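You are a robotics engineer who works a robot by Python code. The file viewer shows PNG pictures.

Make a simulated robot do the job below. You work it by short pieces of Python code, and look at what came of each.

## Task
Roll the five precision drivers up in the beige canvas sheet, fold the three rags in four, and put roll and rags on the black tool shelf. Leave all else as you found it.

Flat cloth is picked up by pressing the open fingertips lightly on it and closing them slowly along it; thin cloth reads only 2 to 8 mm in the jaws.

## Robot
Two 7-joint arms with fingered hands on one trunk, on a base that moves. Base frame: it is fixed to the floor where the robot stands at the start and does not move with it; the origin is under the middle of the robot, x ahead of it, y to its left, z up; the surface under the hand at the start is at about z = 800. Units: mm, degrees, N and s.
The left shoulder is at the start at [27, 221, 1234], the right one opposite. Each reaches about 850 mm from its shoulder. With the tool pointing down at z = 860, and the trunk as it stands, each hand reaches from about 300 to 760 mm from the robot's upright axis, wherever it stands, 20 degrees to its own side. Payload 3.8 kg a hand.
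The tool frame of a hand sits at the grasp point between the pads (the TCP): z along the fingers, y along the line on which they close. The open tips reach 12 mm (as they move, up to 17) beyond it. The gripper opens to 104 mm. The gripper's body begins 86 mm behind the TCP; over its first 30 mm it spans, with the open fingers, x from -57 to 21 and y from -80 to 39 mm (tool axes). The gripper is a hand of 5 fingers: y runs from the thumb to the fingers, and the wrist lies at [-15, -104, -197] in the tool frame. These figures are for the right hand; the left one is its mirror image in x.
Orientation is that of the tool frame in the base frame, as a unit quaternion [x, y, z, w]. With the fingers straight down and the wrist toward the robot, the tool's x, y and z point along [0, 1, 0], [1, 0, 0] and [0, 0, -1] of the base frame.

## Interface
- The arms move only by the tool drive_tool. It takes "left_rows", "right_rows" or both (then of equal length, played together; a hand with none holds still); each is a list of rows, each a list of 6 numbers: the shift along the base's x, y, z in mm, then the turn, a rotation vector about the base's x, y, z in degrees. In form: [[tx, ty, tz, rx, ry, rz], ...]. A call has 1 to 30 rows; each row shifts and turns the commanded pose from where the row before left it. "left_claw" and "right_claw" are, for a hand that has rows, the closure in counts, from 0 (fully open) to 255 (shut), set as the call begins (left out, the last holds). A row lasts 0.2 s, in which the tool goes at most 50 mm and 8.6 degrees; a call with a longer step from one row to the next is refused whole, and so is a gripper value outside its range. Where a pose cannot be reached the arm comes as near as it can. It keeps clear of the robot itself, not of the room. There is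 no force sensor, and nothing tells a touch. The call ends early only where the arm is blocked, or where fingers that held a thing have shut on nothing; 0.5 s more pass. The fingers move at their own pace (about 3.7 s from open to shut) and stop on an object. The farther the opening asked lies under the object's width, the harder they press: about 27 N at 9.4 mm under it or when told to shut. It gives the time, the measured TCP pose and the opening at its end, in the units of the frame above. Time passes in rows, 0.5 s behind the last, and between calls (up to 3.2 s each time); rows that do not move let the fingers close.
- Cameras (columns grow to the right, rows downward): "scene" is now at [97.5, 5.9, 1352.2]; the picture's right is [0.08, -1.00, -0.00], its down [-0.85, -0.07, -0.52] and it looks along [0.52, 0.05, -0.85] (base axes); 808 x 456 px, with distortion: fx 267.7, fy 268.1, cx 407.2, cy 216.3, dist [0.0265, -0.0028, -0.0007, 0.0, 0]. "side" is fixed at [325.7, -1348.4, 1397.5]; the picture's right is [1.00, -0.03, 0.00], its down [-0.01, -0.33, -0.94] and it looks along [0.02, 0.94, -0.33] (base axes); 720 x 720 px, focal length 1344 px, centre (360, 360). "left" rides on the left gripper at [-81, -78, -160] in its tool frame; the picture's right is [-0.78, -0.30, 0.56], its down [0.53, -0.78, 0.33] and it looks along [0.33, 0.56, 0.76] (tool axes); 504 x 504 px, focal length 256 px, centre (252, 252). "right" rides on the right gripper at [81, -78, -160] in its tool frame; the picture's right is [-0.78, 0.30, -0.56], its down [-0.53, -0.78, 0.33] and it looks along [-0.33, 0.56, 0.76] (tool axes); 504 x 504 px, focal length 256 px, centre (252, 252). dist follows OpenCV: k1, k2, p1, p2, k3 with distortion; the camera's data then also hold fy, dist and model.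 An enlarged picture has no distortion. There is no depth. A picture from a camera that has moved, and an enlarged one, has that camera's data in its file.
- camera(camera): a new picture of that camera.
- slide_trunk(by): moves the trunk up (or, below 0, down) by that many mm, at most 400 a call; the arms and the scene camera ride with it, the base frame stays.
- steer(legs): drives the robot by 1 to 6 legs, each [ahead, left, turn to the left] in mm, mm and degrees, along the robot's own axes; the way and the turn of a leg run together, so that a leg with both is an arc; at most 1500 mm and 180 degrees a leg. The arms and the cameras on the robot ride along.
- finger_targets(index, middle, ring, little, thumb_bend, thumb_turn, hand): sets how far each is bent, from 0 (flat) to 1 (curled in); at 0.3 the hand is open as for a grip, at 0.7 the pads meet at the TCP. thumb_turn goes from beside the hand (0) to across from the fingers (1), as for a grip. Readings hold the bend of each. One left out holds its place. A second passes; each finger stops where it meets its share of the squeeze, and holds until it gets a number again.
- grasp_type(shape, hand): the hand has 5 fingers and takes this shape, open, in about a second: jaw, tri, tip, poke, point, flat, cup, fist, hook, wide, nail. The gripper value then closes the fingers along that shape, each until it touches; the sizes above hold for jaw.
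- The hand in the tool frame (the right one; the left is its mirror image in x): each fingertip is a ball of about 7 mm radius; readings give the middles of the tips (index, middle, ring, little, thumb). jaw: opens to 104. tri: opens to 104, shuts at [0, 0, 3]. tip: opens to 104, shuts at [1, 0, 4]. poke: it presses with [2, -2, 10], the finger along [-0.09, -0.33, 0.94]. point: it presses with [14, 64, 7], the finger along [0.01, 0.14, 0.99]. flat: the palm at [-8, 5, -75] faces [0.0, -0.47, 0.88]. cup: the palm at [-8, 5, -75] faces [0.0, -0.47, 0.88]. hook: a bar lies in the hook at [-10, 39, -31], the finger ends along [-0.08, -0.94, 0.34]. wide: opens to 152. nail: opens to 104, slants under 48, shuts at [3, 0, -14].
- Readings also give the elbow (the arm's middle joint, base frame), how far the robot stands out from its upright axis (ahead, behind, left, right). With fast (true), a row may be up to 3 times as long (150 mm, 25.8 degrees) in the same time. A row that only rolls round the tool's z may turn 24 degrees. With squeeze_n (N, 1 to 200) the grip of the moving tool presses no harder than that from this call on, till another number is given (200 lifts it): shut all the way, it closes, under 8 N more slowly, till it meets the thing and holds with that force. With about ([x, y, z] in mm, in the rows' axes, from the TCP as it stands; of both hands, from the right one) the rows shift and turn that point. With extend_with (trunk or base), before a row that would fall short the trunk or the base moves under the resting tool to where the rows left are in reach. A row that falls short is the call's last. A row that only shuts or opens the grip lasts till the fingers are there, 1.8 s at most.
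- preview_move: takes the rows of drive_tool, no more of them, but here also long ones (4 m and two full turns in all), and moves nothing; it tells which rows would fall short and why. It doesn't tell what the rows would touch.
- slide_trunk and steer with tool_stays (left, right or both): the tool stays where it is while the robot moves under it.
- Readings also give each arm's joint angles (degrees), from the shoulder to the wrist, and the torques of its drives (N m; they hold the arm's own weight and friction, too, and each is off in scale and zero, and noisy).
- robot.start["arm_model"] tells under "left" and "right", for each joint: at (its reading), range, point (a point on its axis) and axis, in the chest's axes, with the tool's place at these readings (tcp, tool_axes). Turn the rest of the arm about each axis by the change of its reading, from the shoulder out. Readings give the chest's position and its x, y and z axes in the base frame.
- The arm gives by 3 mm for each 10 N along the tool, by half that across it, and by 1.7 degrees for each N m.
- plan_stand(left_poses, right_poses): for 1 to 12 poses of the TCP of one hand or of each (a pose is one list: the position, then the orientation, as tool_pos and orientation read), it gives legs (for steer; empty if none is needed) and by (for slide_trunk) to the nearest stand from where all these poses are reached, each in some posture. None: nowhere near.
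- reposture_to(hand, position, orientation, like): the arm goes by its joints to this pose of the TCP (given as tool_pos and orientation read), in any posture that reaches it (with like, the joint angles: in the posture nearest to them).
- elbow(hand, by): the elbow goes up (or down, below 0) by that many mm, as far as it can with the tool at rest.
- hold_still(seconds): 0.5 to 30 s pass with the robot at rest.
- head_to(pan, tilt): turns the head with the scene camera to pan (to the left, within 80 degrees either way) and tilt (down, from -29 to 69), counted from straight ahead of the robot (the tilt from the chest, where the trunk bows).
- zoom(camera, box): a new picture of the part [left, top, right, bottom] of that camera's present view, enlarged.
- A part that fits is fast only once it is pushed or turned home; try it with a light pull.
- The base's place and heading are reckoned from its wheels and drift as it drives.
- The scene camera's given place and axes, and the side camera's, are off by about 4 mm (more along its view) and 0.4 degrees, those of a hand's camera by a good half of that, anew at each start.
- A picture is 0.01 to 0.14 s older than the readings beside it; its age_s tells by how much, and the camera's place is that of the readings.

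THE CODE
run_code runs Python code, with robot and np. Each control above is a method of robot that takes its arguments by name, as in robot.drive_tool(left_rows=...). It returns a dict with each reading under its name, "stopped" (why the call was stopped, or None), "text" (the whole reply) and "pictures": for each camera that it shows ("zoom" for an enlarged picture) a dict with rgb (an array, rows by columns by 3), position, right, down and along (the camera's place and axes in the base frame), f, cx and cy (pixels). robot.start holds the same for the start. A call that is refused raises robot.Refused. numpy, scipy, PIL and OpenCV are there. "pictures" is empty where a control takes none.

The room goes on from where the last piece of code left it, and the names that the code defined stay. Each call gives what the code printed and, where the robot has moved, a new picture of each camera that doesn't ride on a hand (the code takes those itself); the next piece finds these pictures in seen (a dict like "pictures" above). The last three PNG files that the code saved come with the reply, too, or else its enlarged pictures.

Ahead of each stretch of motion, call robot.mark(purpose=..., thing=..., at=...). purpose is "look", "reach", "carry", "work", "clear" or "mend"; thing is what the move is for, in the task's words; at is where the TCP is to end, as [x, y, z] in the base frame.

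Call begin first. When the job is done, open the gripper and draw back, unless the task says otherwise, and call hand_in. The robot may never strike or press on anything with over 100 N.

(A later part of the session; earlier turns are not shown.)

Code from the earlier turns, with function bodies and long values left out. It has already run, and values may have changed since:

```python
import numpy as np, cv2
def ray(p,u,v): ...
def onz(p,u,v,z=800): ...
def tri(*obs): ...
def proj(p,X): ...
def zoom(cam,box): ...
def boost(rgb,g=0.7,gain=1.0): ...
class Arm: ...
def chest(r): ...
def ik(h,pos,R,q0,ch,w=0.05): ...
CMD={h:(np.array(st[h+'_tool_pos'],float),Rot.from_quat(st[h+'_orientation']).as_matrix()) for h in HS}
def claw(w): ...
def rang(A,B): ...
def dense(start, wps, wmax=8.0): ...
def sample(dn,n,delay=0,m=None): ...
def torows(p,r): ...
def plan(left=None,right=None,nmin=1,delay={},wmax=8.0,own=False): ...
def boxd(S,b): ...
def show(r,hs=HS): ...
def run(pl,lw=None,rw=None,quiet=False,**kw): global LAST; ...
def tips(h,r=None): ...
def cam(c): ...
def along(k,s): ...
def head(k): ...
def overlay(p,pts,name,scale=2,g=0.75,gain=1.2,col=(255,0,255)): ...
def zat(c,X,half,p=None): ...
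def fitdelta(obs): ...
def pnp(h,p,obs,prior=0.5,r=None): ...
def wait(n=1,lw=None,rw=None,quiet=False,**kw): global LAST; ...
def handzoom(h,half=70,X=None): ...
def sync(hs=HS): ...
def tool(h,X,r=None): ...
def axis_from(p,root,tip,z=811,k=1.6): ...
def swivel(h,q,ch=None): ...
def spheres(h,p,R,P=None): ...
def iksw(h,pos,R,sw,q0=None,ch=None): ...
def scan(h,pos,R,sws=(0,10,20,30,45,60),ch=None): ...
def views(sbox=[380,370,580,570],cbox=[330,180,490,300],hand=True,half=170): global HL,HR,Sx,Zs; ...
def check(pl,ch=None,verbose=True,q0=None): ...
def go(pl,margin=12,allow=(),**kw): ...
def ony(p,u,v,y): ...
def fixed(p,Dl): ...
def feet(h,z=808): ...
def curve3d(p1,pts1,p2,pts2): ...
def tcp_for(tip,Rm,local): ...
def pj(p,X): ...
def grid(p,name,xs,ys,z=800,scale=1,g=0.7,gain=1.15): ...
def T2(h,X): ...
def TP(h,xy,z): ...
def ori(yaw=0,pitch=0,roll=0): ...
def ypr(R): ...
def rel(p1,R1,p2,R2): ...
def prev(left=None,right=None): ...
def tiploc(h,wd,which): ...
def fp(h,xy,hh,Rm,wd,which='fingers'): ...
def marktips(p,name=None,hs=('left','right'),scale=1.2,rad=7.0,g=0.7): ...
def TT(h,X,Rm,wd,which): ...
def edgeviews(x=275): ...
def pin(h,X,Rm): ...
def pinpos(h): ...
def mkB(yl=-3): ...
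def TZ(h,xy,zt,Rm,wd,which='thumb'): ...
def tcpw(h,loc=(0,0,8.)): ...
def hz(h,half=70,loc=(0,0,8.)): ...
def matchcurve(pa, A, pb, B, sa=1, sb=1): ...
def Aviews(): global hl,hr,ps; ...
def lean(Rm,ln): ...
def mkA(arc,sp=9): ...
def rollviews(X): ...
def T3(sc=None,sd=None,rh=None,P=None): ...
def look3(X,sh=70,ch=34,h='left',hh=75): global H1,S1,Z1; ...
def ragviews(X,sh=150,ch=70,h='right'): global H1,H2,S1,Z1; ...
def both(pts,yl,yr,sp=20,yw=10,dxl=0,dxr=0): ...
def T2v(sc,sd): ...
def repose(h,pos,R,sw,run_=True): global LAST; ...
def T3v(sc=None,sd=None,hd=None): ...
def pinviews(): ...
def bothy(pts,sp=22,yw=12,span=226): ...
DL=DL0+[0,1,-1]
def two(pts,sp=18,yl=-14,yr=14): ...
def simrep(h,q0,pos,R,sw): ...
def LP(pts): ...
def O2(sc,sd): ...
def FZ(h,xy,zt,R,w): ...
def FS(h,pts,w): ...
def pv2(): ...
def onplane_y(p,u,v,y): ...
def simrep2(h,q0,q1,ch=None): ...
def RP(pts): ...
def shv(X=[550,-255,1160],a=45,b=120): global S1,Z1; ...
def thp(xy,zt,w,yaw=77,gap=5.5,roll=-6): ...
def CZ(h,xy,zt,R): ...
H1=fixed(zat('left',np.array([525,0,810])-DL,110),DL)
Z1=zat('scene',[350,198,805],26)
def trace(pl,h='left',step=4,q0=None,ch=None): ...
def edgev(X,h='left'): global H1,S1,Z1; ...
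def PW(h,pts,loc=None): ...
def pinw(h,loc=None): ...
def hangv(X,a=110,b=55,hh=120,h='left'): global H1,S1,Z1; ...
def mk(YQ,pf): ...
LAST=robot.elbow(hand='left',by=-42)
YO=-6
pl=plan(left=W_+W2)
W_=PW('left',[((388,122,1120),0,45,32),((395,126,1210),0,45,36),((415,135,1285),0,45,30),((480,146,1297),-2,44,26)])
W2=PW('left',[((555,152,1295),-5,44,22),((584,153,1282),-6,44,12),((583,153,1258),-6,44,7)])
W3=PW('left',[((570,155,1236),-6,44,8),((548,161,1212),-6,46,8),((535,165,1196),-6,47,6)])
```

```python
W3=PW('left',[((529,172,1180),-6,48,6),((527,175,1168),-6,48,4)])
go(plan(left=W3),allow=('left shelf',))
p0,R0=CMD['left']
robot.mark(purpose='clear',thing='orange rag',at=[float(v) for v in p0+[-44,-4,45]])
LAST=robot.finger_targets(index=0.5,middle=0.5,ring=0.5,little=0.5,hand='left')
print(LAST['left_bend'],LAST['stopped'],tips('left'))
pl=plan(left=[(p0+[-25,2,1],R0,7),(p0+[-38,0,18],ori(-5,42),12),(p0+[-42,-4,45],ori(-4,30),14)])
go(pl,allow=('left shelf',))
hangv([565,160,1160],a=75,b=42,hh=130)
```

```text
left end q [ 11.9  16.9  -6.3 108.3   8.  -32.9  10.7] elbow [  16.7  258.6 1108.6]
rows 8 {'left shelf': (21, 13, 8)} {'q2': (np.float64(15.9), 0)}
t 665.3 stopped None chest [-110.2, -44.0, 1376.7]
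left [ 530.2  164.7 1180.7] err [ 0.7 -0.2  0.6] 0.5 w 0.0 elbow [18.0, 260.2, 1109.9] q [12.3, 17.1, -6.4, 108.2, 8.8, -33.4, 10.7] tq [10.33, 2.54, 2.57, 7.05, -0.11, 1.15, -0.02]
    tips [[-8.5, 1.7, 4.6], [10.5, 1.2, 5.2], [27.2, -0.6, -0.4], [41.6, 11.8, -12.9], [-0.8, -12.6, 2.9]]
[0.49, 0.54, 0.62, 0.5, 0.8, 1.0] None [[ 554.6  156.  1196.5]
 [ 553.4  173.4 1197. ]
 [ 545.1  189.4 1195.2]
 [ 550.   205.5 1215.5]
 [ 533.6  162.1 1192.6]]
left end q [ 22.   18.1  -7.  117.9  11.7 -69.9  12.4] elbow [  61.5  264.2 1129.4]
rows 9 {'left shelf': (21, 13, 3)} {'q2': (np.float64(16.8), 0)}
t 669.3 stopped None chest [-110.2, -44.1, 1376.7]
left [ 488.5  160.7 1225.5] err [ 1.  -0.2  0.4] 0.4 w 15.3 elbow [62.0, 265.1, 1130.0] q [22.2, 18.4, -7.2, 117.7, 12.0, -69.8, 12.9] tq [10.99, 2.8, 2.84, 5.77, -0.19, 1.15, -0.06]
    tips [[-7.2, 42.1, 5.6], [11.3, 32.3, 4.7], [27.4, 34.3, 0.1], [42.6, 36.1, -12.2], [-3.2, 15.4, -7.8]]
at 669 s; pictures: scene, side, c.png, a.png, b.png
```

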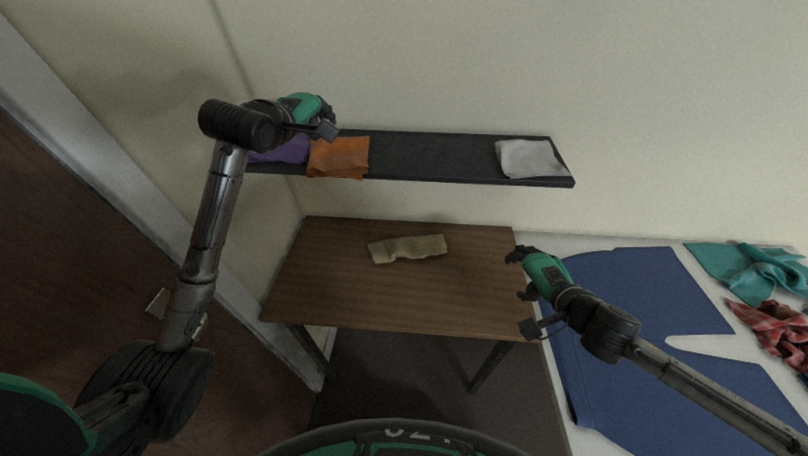

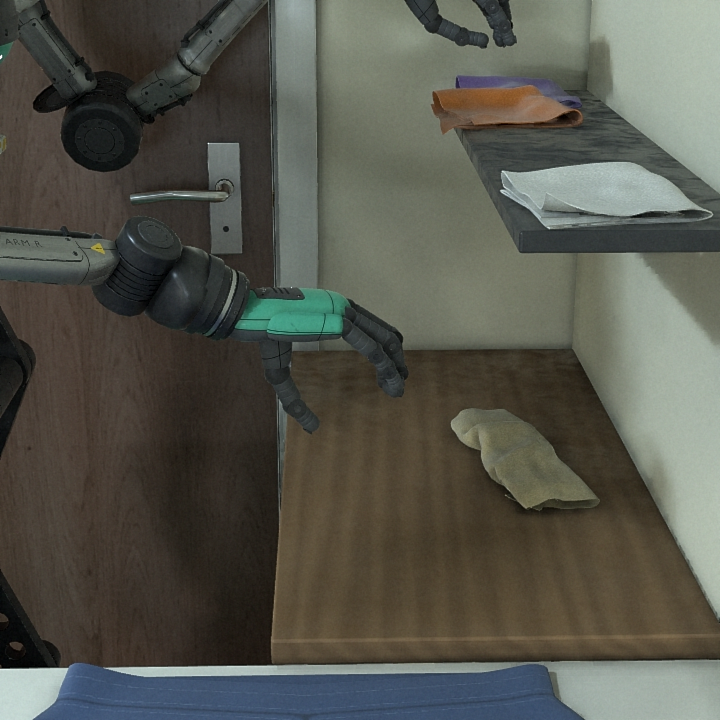

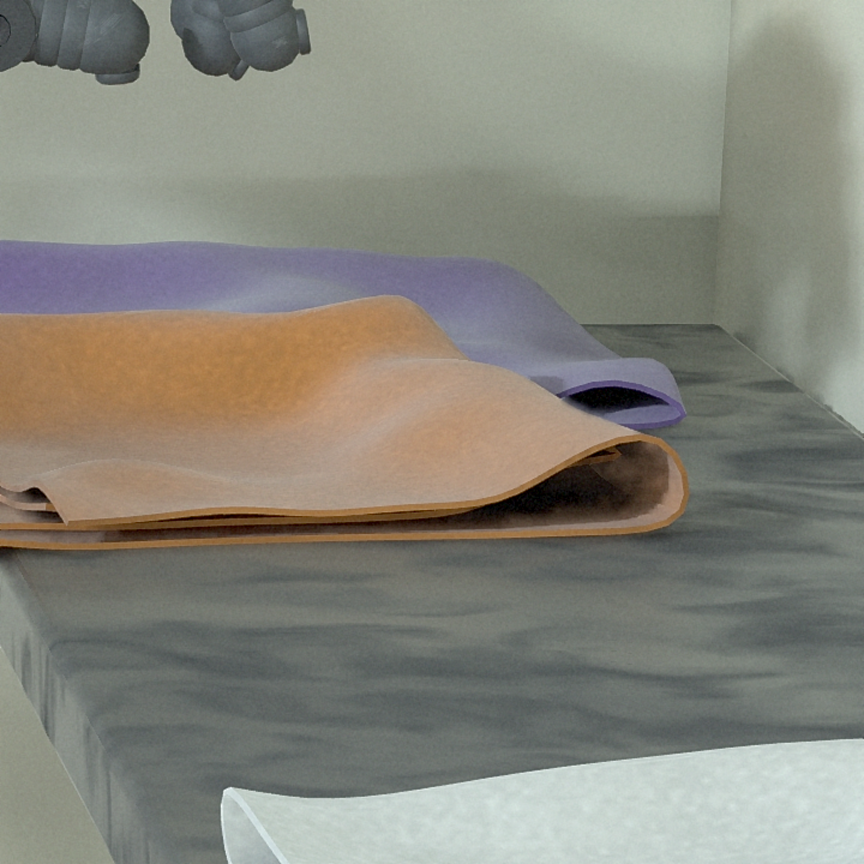

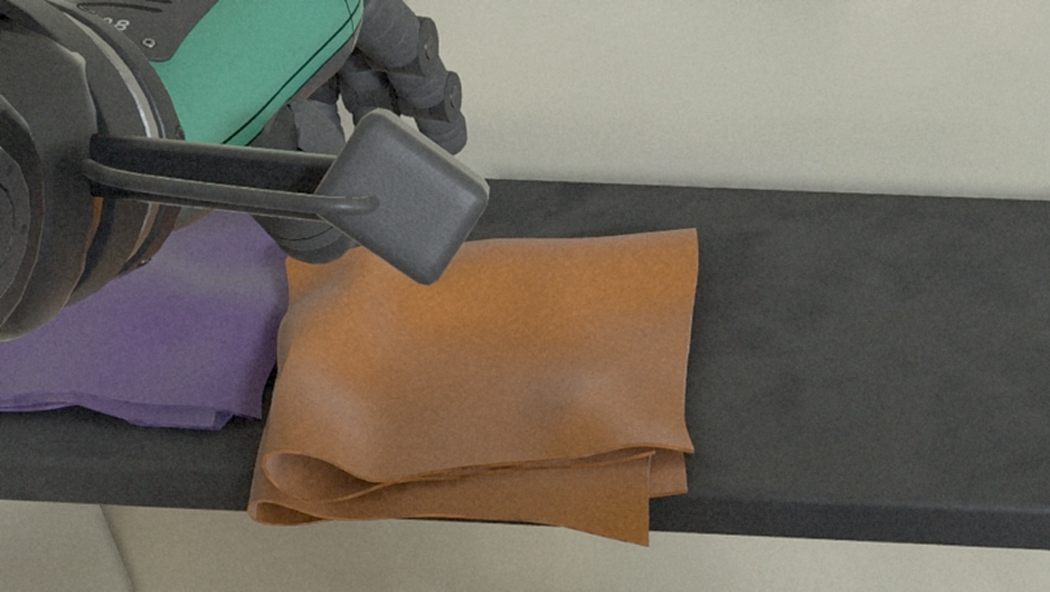

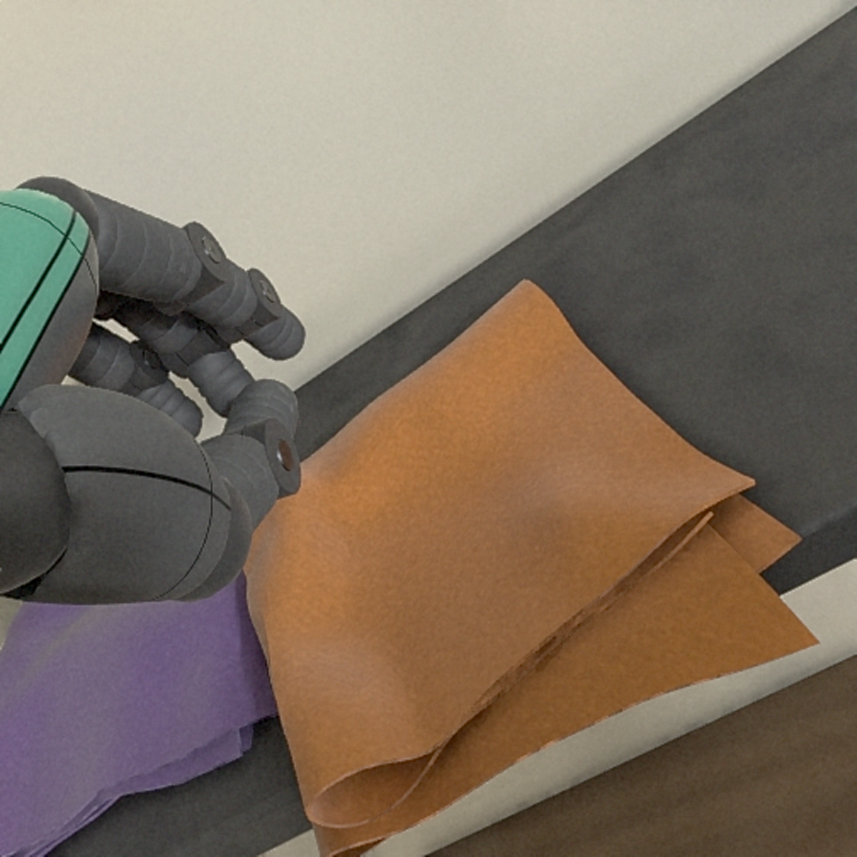

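```python
for nm,a,b in [('top',(692,452),(753,484)),('L3',(652,455),(712,516)),('L1',(686,493),(800,539)),('L2',(649,545),(818,641)),('farR',(696,230),(527,280))]:
    print(nm,tri((Z1,a[0]/1.3,a[1]/1.3),(H1,b[0]/1.7,b[1]/1.7)))
for nm,uv,z in [('top mid',(480,463),1158),('L2 mid',(480,521),1148),('top tube',(263,462),1168),('bottom tube',(250,512),1152),('far L',(287,262),1170)]:
    print(nm,onz(Z1,uv[0]/1.3,uv[1]/1.3,z))
S1=zat('side',[530,160,1160],75);marktips(S1,'c.png',hs=(),scale=1.5)
```

```text
top (array([ 490.7,   89.7, 1150.3]), [1.6, 1.6])
L3 (array([ 486.7,  101.6, 1151.7]), [1.3, 1.3])
L1 (array([ 474.5,   89.2, 1146.6]), [1.5, 1.5])
L2 (array([ 456.5,   98.6, 1139.6]), [1.7, 1.7])
farR (array([ 607.3,  107. , 1162.3]), [0.8, 0.8])
top mid [ 471.5  151.1 1158. ]
L2 mid [ 455.4  148.8 1148. ]
top tube [ 453.5  211.4 1168. ]
bottom tube [ 449.2  218.4 1152. ]
far L [ 563.4  240.  1170. ]
at 669 s; pictures: c.png
```

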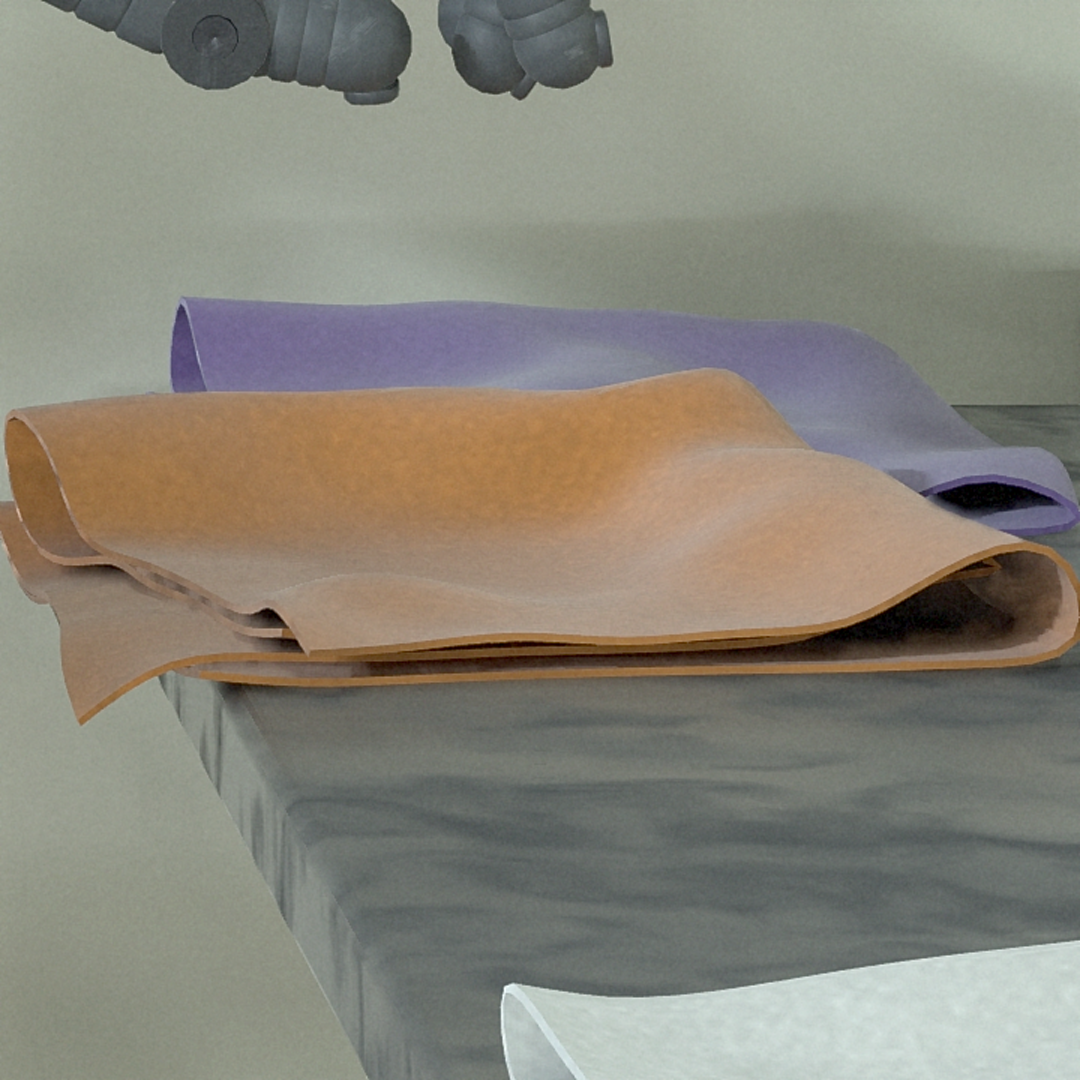

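```python
Rt=ori(0,1.5)
c1=CZ('left',[519,158],1164.3,Rt)
Rt2=ori(-6,1.5);c2=CZ('left',[557,158],1164.5,Rt2)
robot.mark(purpose='carry',thing='orange rag',at=[float(v) for v in c2])
pl=plan(left=[(c1+[-6,0,42],ori(-1,8),9),(c1+[0,0,12],Rt,7),(c1,Rt,3.5)],nmin=13)
go(pl,lw=44,allow=('left shelf',))
print(tips('left'))
dz=LAST['left_tool_pos'][2]-c1[2]
assert 1.6<dz<6,dz
pl=plan(left=[(c2,Rt2,5)])
go(pl,allow=('left shelf',))
hangv([565,160,1160],a=85,b=42,hh=130)
```

```text
left end q [ 42.1  12.5 -13.7  89.9  12.9 -90.4  13.5] elbow [ 143.3  232.9 1183.3]
rows 13 {'left shelf': (33, 0, 13)} {'q2': (np.float64(12.4), 9)}
t 672.2 stopped None chest [-110.8, -43.9, 1376.8]
left [ 520.4  147.9 1170.1] err [-0.  -0.1  2.4] 0.3 w 43.6 elbow [143.9, 234.1, 1185.2] q [42.4, 12.6, -13.8, 89.8, 13.4, -90.5, 13.5] tq [13.4, 1.57, 1.96, 4.46, 0.09, 0.42, -0.04]
    tips [[-6.6, 29.0, 4.1], [11.3, 28.9, 3.6], [26.2, 30.4, -0.2], [42.8, 31.8, -12.4], [0.2, -30.3, 2.5]]
[[ 549.5  141.2 1166.8]
 [ 549.4  159.1 1167.3]
 [ 550.9  174.  1171.1]
 [ 552.   190.6 1183.3]
 [ 490.2  148.2 1166.7]]
left end q [ 48.8  11.6 -14.   77.2  17.4 -84.2   5.8] elbow [ 164.6  228.7 1209.2]
rows 9 {'left shelf': (33, 0, 1)} {'q2': (np.float64(11.6), 9)}
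t 674.5 stopped None chest [-110.6, -44.1, 1376.7]
left [ 558.9  147.  1170. ] err [ 0.5 -1.   2.1] 0.4 w 44.1 elbow [166.0, 228.1, 1211.1] q [49.3, 11.5, -13.9, 76.9, 17.6, -84.6, 5.8] tq [15.03, 1.02, 2.06, 5.57, -0.14, 0.66, -0.06]
    tips [[-6.6, 29.0, 4.1], [11.3, 28.9, 3.6], [26.2, 30.4, -0.2], [42.8, 31.8, -12.4], [0.2, -30.3, 2.5]]
at 674 s; pictures: scene, side, c.png, a.png, b.png
```

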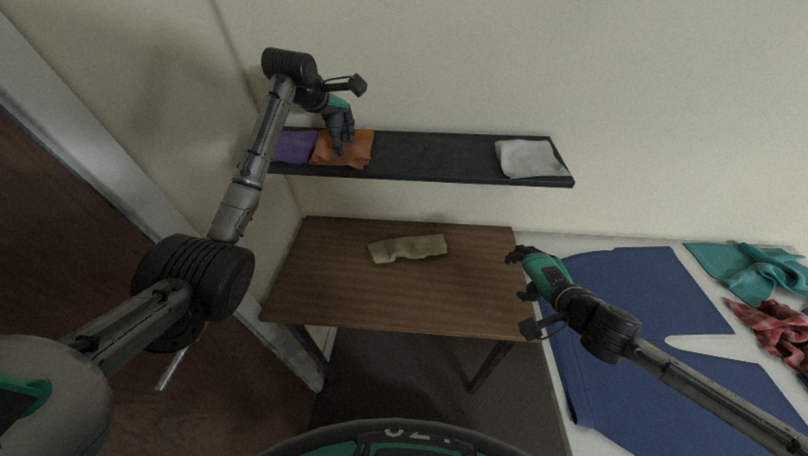

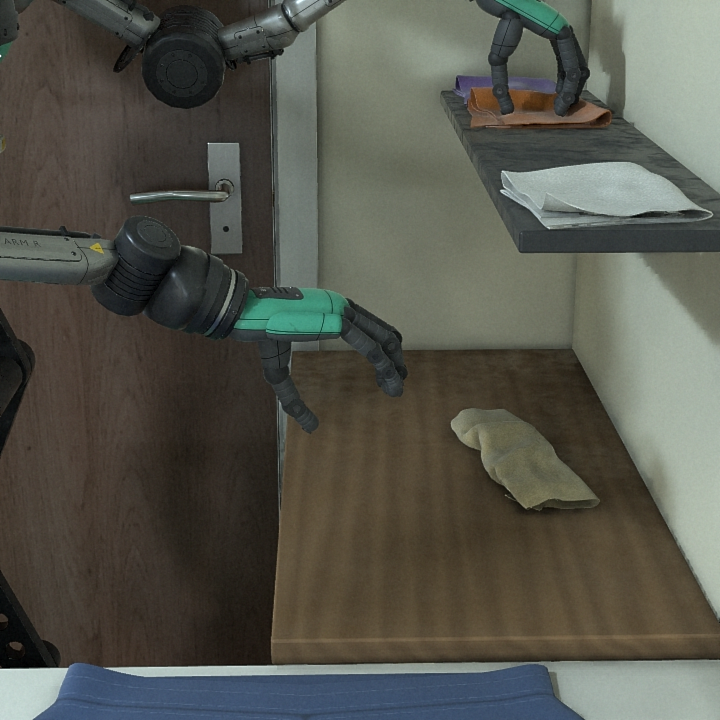

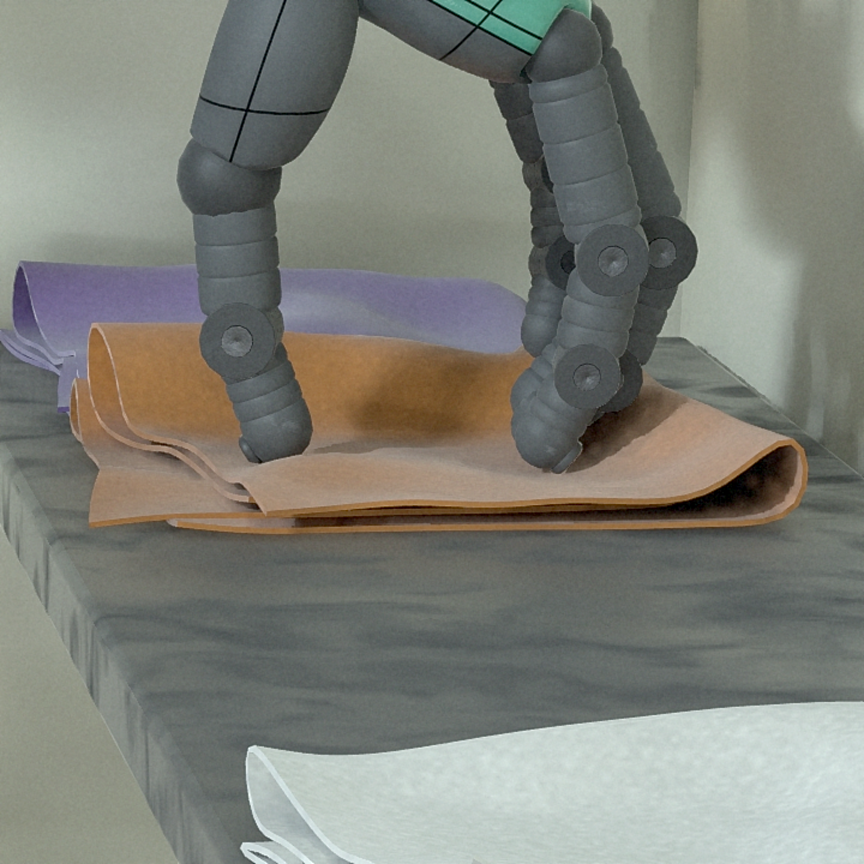

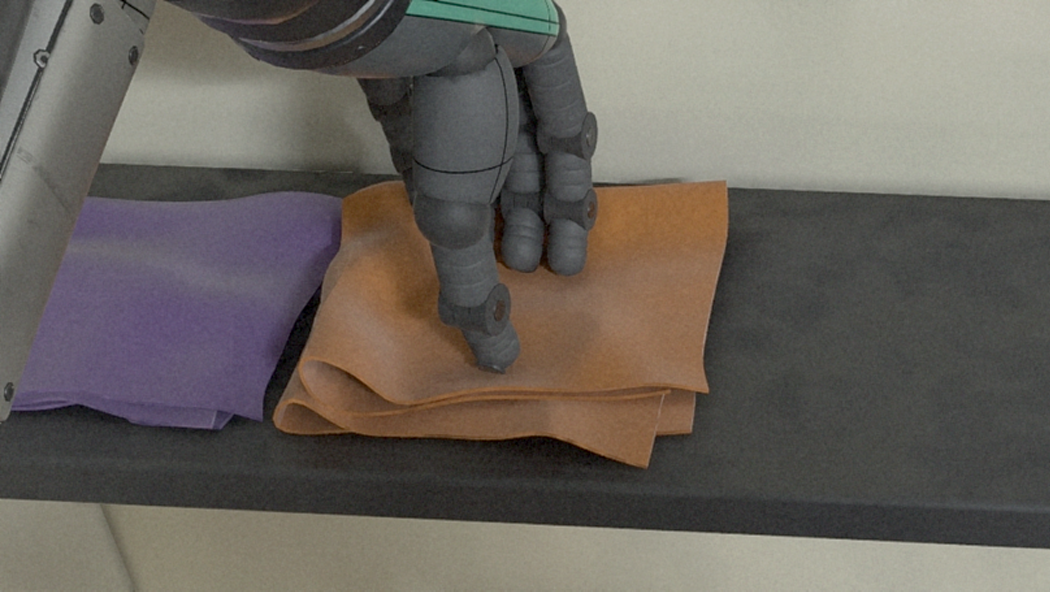

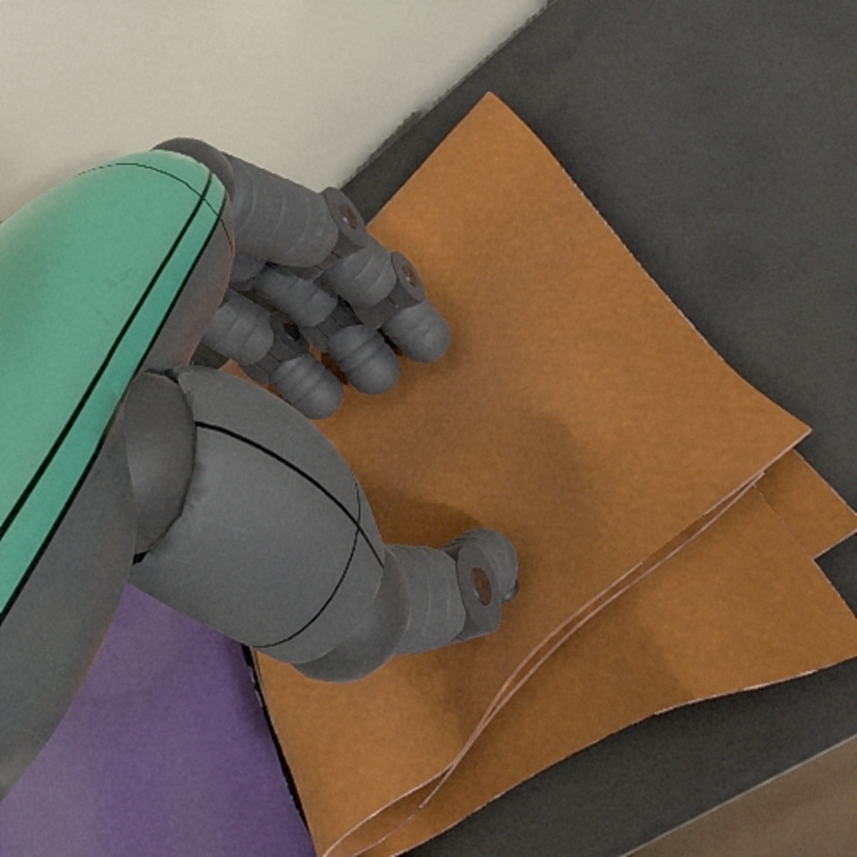

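```python
print('top',tri((Z1,708/1.3,392/1.3),(S1,267/1.2,513/1.2)))
print('L2',tri((Z1,647/1.3,467/1.3),(S1,90/1.2,525/1.2)))
print('L1',tri((Z1,691/1.3,433/1.3),(S1,168/1.2,522/1.2)))
print('bulge',tri((Z1,726/1.3,182/1.3),(S1,790/1.2,440/1.2)))
for nm,uv,z in [('top edge',(600,393),1155),('L2 edge',(600,452),1150),('L2 edge',(540,435),1150),('farL',(345,197),1168),('nearL',(275,420),1152),('purple nr',(262,420),1150)]:
    print(nm,onz(Z1,uv[0]/1.3,uv[1]/1.3,z))
Rt=ori(-3,5.0);wt=100
a=TZ('left',[503,112],1160.8,Rt,wt,'thumb')
print('fingers',a+Rt@tiploc('left',wt,'index')+DL,a+Rt@tiploc('left',wt,'middle')+DL)
```

```text
top (array([ 519.6,   88.2, 1154.5]), [0.1, 0.1])
L2 (array([ 483.7,  102. , 1149.8]), [0.1, 0.1])
L1 (array([ 499. ,   90.3, 1152.5]), [0.2, 0.2])
bulge (array([ 632.1,   99.8, 1167.9]), [0.5, 0.5])
top edge [ 515.7  123.2 1155. ]
L2 edge [ 490.4  118.5 1150. ]
L2 edge [ 498.1  139.8 1150. ]
farL [ 611.4  235.1 1168. ]
nearL [ 496.7  226.5 1152. ]
purple nr [ 499.2  232.2 1150. ]
fingers [ 617.9  100.  1165.1] [ 618.8  116.9 1164.7]
at 674 s; pictures: none, as the robot has not moved
```

```python
p0,R0=CMD['left']
a=TZ('left',[503,113],1161.3,Rt,wt,'thumb')
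robot.mark(purpose='mend',thing='orange rag: bring its corners together',at=[float(v) for v in a])
go(plan(left=[(p0+[0,0,10],R0,5),(p0+[1,-8,24],R0,8)]),allow=('left shelf',),quiet=True)
pl=plan(left=[(a+[0,4,28],Rt,7),(a+[0,0,10],Rt,6),(a,Rt,3)],nmin=12)
go(pl,lw=wt,allow=('left shelf',))
print(tips('left'),LAST['left_bend'])
hangv([565,140,1160],a=85,b=42,hh=130)
```

```text
left end q [ 51.6  10.8 -14.4  77.   17.2 -86.8   6.5] elbow [ 173.4  224.1 1220.5]
rows 6 {'left shelf': (36, 0, 1)} {'q2': (np.float64(10.8), 6)}
left end q [ 48.6  10.4 -21.4  79.4  14.1 -81.4  16.3] elbow [ 165.1  219.1 1207.1]
rows 13 {'left shelf': (36, 13, 13)} {'q2': (np.float64(10.3), 7)}
t 679.0 stopped None chest [-110.9, -44.0, 1376.3]
left [ 562.9   99.  1171.1] err [ 0.8 -1.   1.9] 0.3 w 94.3 elbow [167.1, 229.9, 1211.9] q [50.0, 12.8, -24.5, 79.3, 17.0, -80.8, 18.7] tq [14.83, 1.25, 2.83, 4.91, -0.11, 0.46, -0.04]
    tips [[-6.4, 56.0, 3.8], [10.7, 57.3, 3.8], [26.7, 56.3, 1.1], [42.1, 52.1, -17.7], [-0.6, -57.7, 2.5]]
[[ 618.6   89.7 1172.5]
 [ 620.8  106.7 1172.6]
 [ 620.4  122.7 1175.1]
 [ 615.3  138.4 1193.4]
 [ 505.7  101.4 1163.3]] [0.33, 0.31, 0.32, 0.35, 0.34, 0.98]
at 679 s; pictures: scene, side, c.png, a.png, b.png
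```

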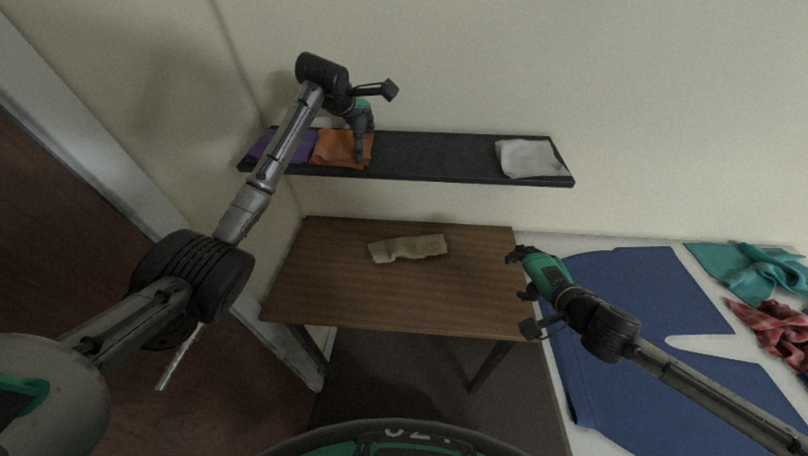

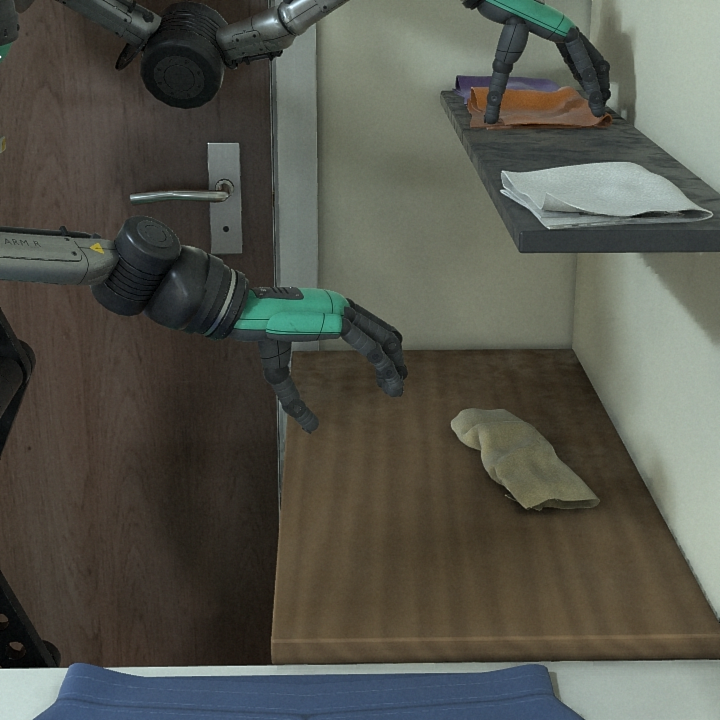

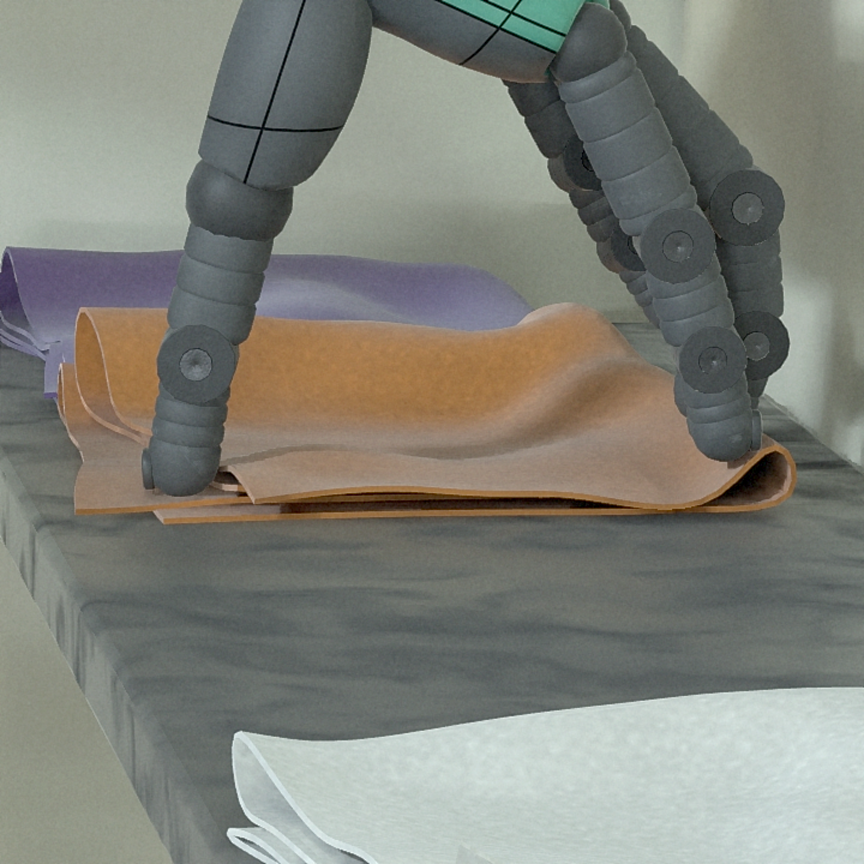

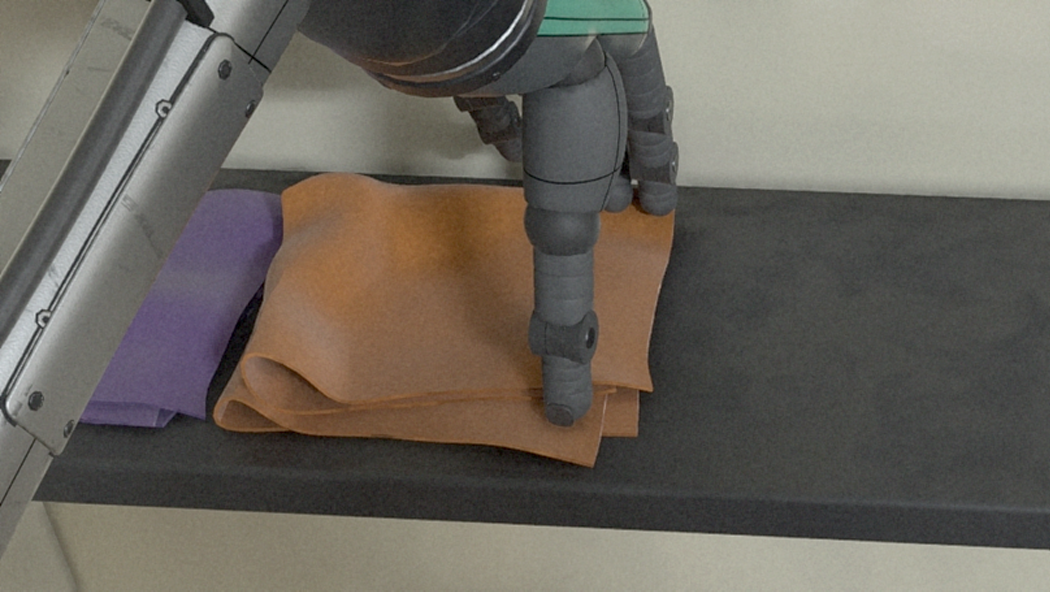

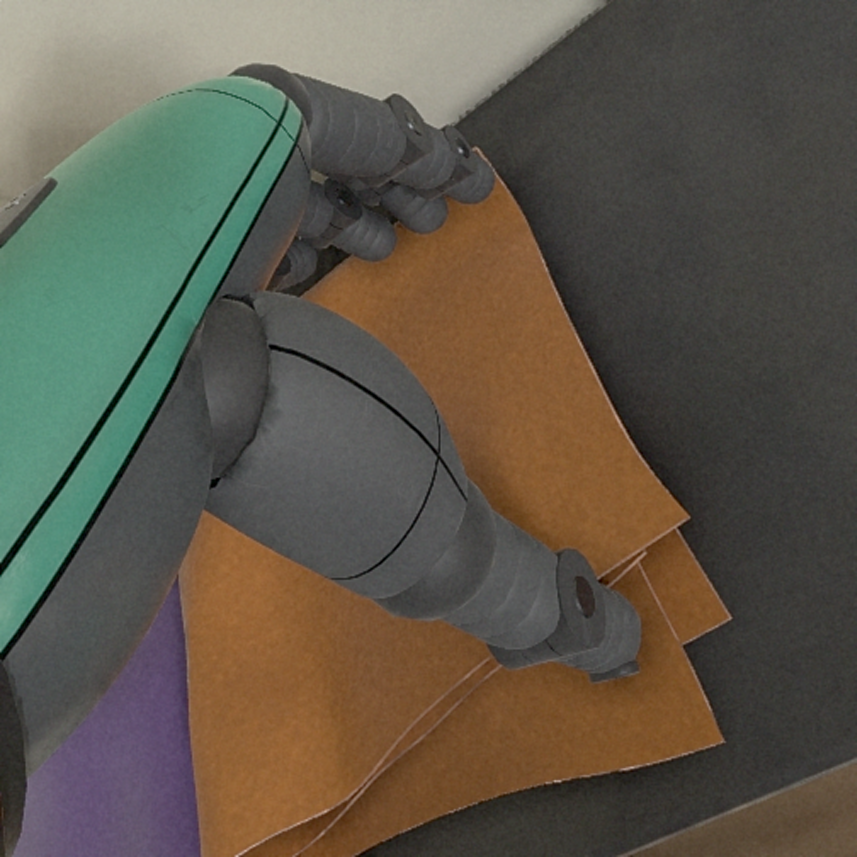

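```python
Rt=ori(-3,3.6)
a=TZ('left',[503,113],1161.5,Rt,wt,'thumb')
go(plan(left=[(a,Rt,2)]),allow=('left shelf',),quiet=True)
LAST=robot.finger_targets(index=0.45,middle=0.45,ring=0.45,little=0.45,hand='left')
print(tips('left'),LAST['left_bend'])
hangv([565,140,1160],a=85,b=42,hh=130)
```

```text
left end q [ 50.8  12.5 -24.6  77.7  17.4 -81.7  18.3] elbow [ 169.5  227.7 1215.7]
rows 1 {'left shelf': (35, 0, 1)} {'q2': (np.float64(12.5), 1)}
[[ 607.2   90.4 1166.8]
 [ 604.   108.  1167.4]
 [ 604.7  123.9 1171.9]
 [ 605.6  139.3 1182.9]
 [ 506.9  100.6 1163.4]] [0.41, 0.44, 0.45, 0.46, 0.36, 0.98]
at 681 s; pictures: scene, side, c.png, a.png, b.png
```

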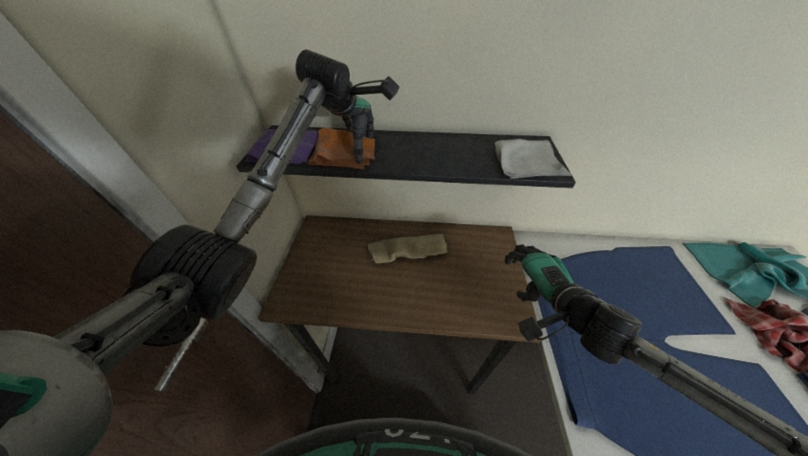

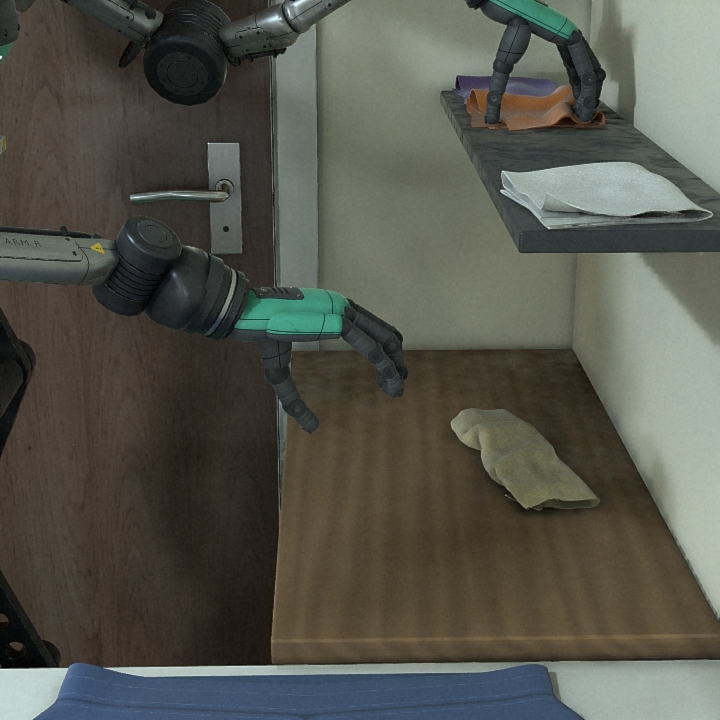

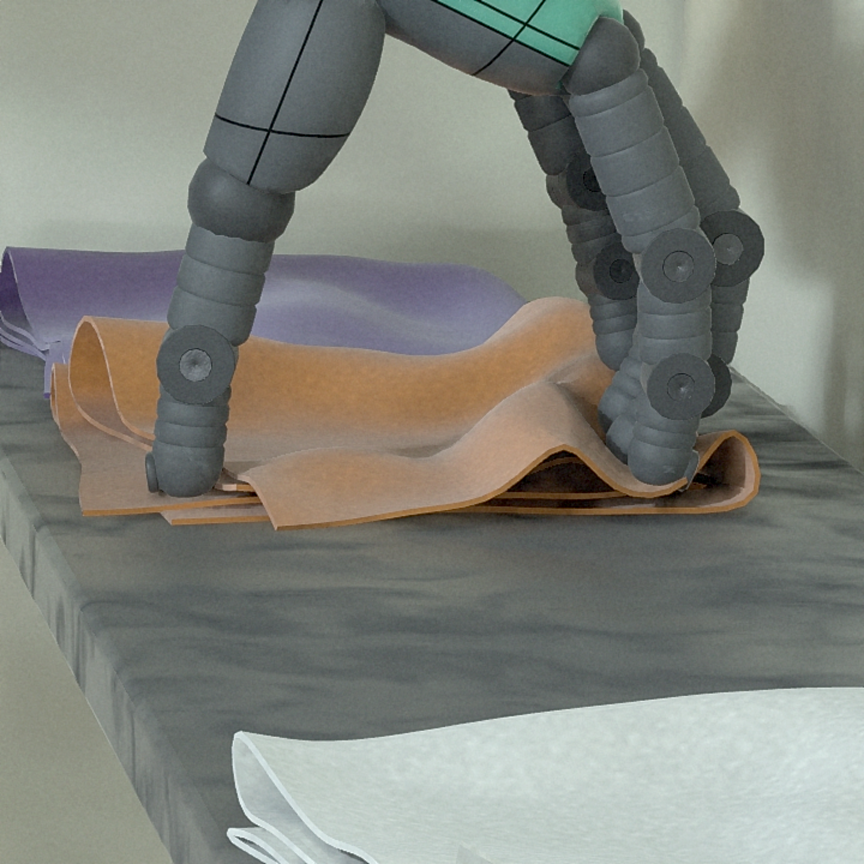

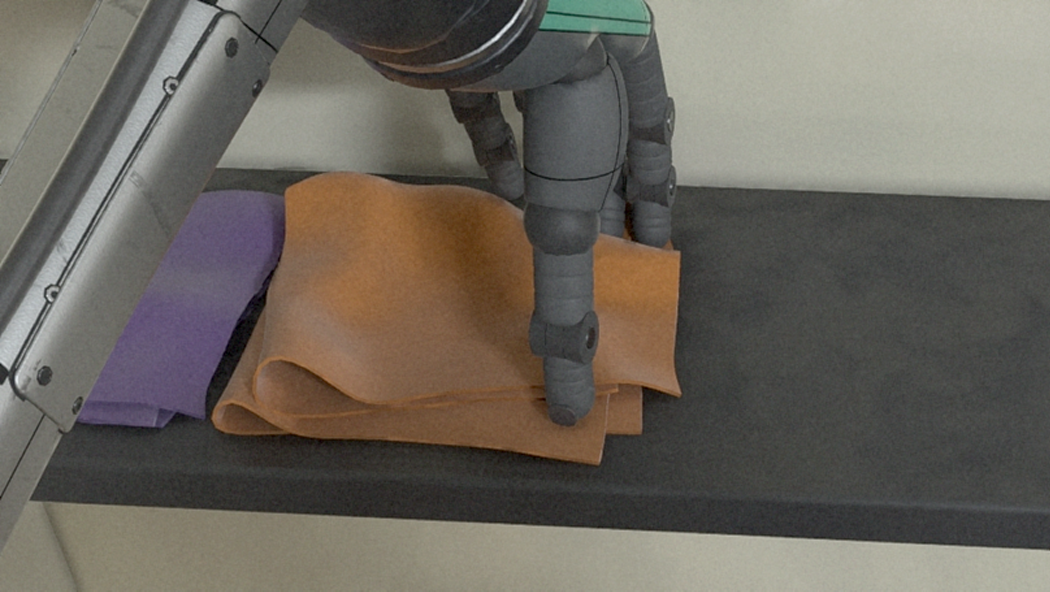

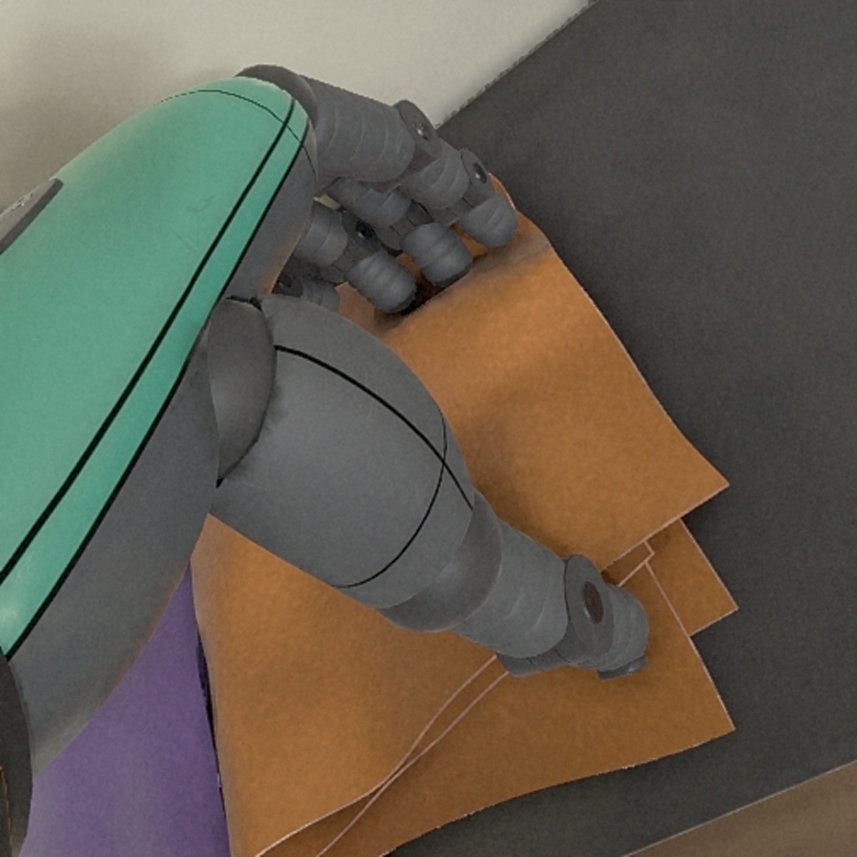

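```python
p0,R0=CMD['left']
go(plan(left=[(p0+[0,0,10],R0,5),(p0+[0,-10,26],ori(-3,10),8)]),allow=('left shelf',))
hangv([565,140,1160],a=85,b=42,hh=130)
```

```text
left end q [ 49.1  13.  -24.8  84.1  14.9 -79.9  20.6] elbow [ 164.5  230.5 1208.8]
rows 6 {'left shelf': (37, 0, 1)} {'q2': (np.float64(12.4), 2)}
t 683.0 stopped None chest [-110.2, -44.0, 1376.4]
left [ 563.3   89.4 1194.1] err [ 1.1 -0.6  0.2] 0.1 w 81.9 elbow [165.1, 230.0, 1209.0] q [49.2, 12.9, -24.7, 83.8, 14.9, -79.8, 20.5] tq [15.88, 1.15, 3.35, 6.15, -0.31, 0.89, -0.01]
    tips [[-6.0, 39.9, 5.1], [11.2, 39.9, 4.1], [27.1, 40.0, -0.5], [42.5, 40.8, -11.6], [-1.2, -56.8, 2.2]]
at 683 s; pictures: scene, side, c.png, a.png, b.png
```

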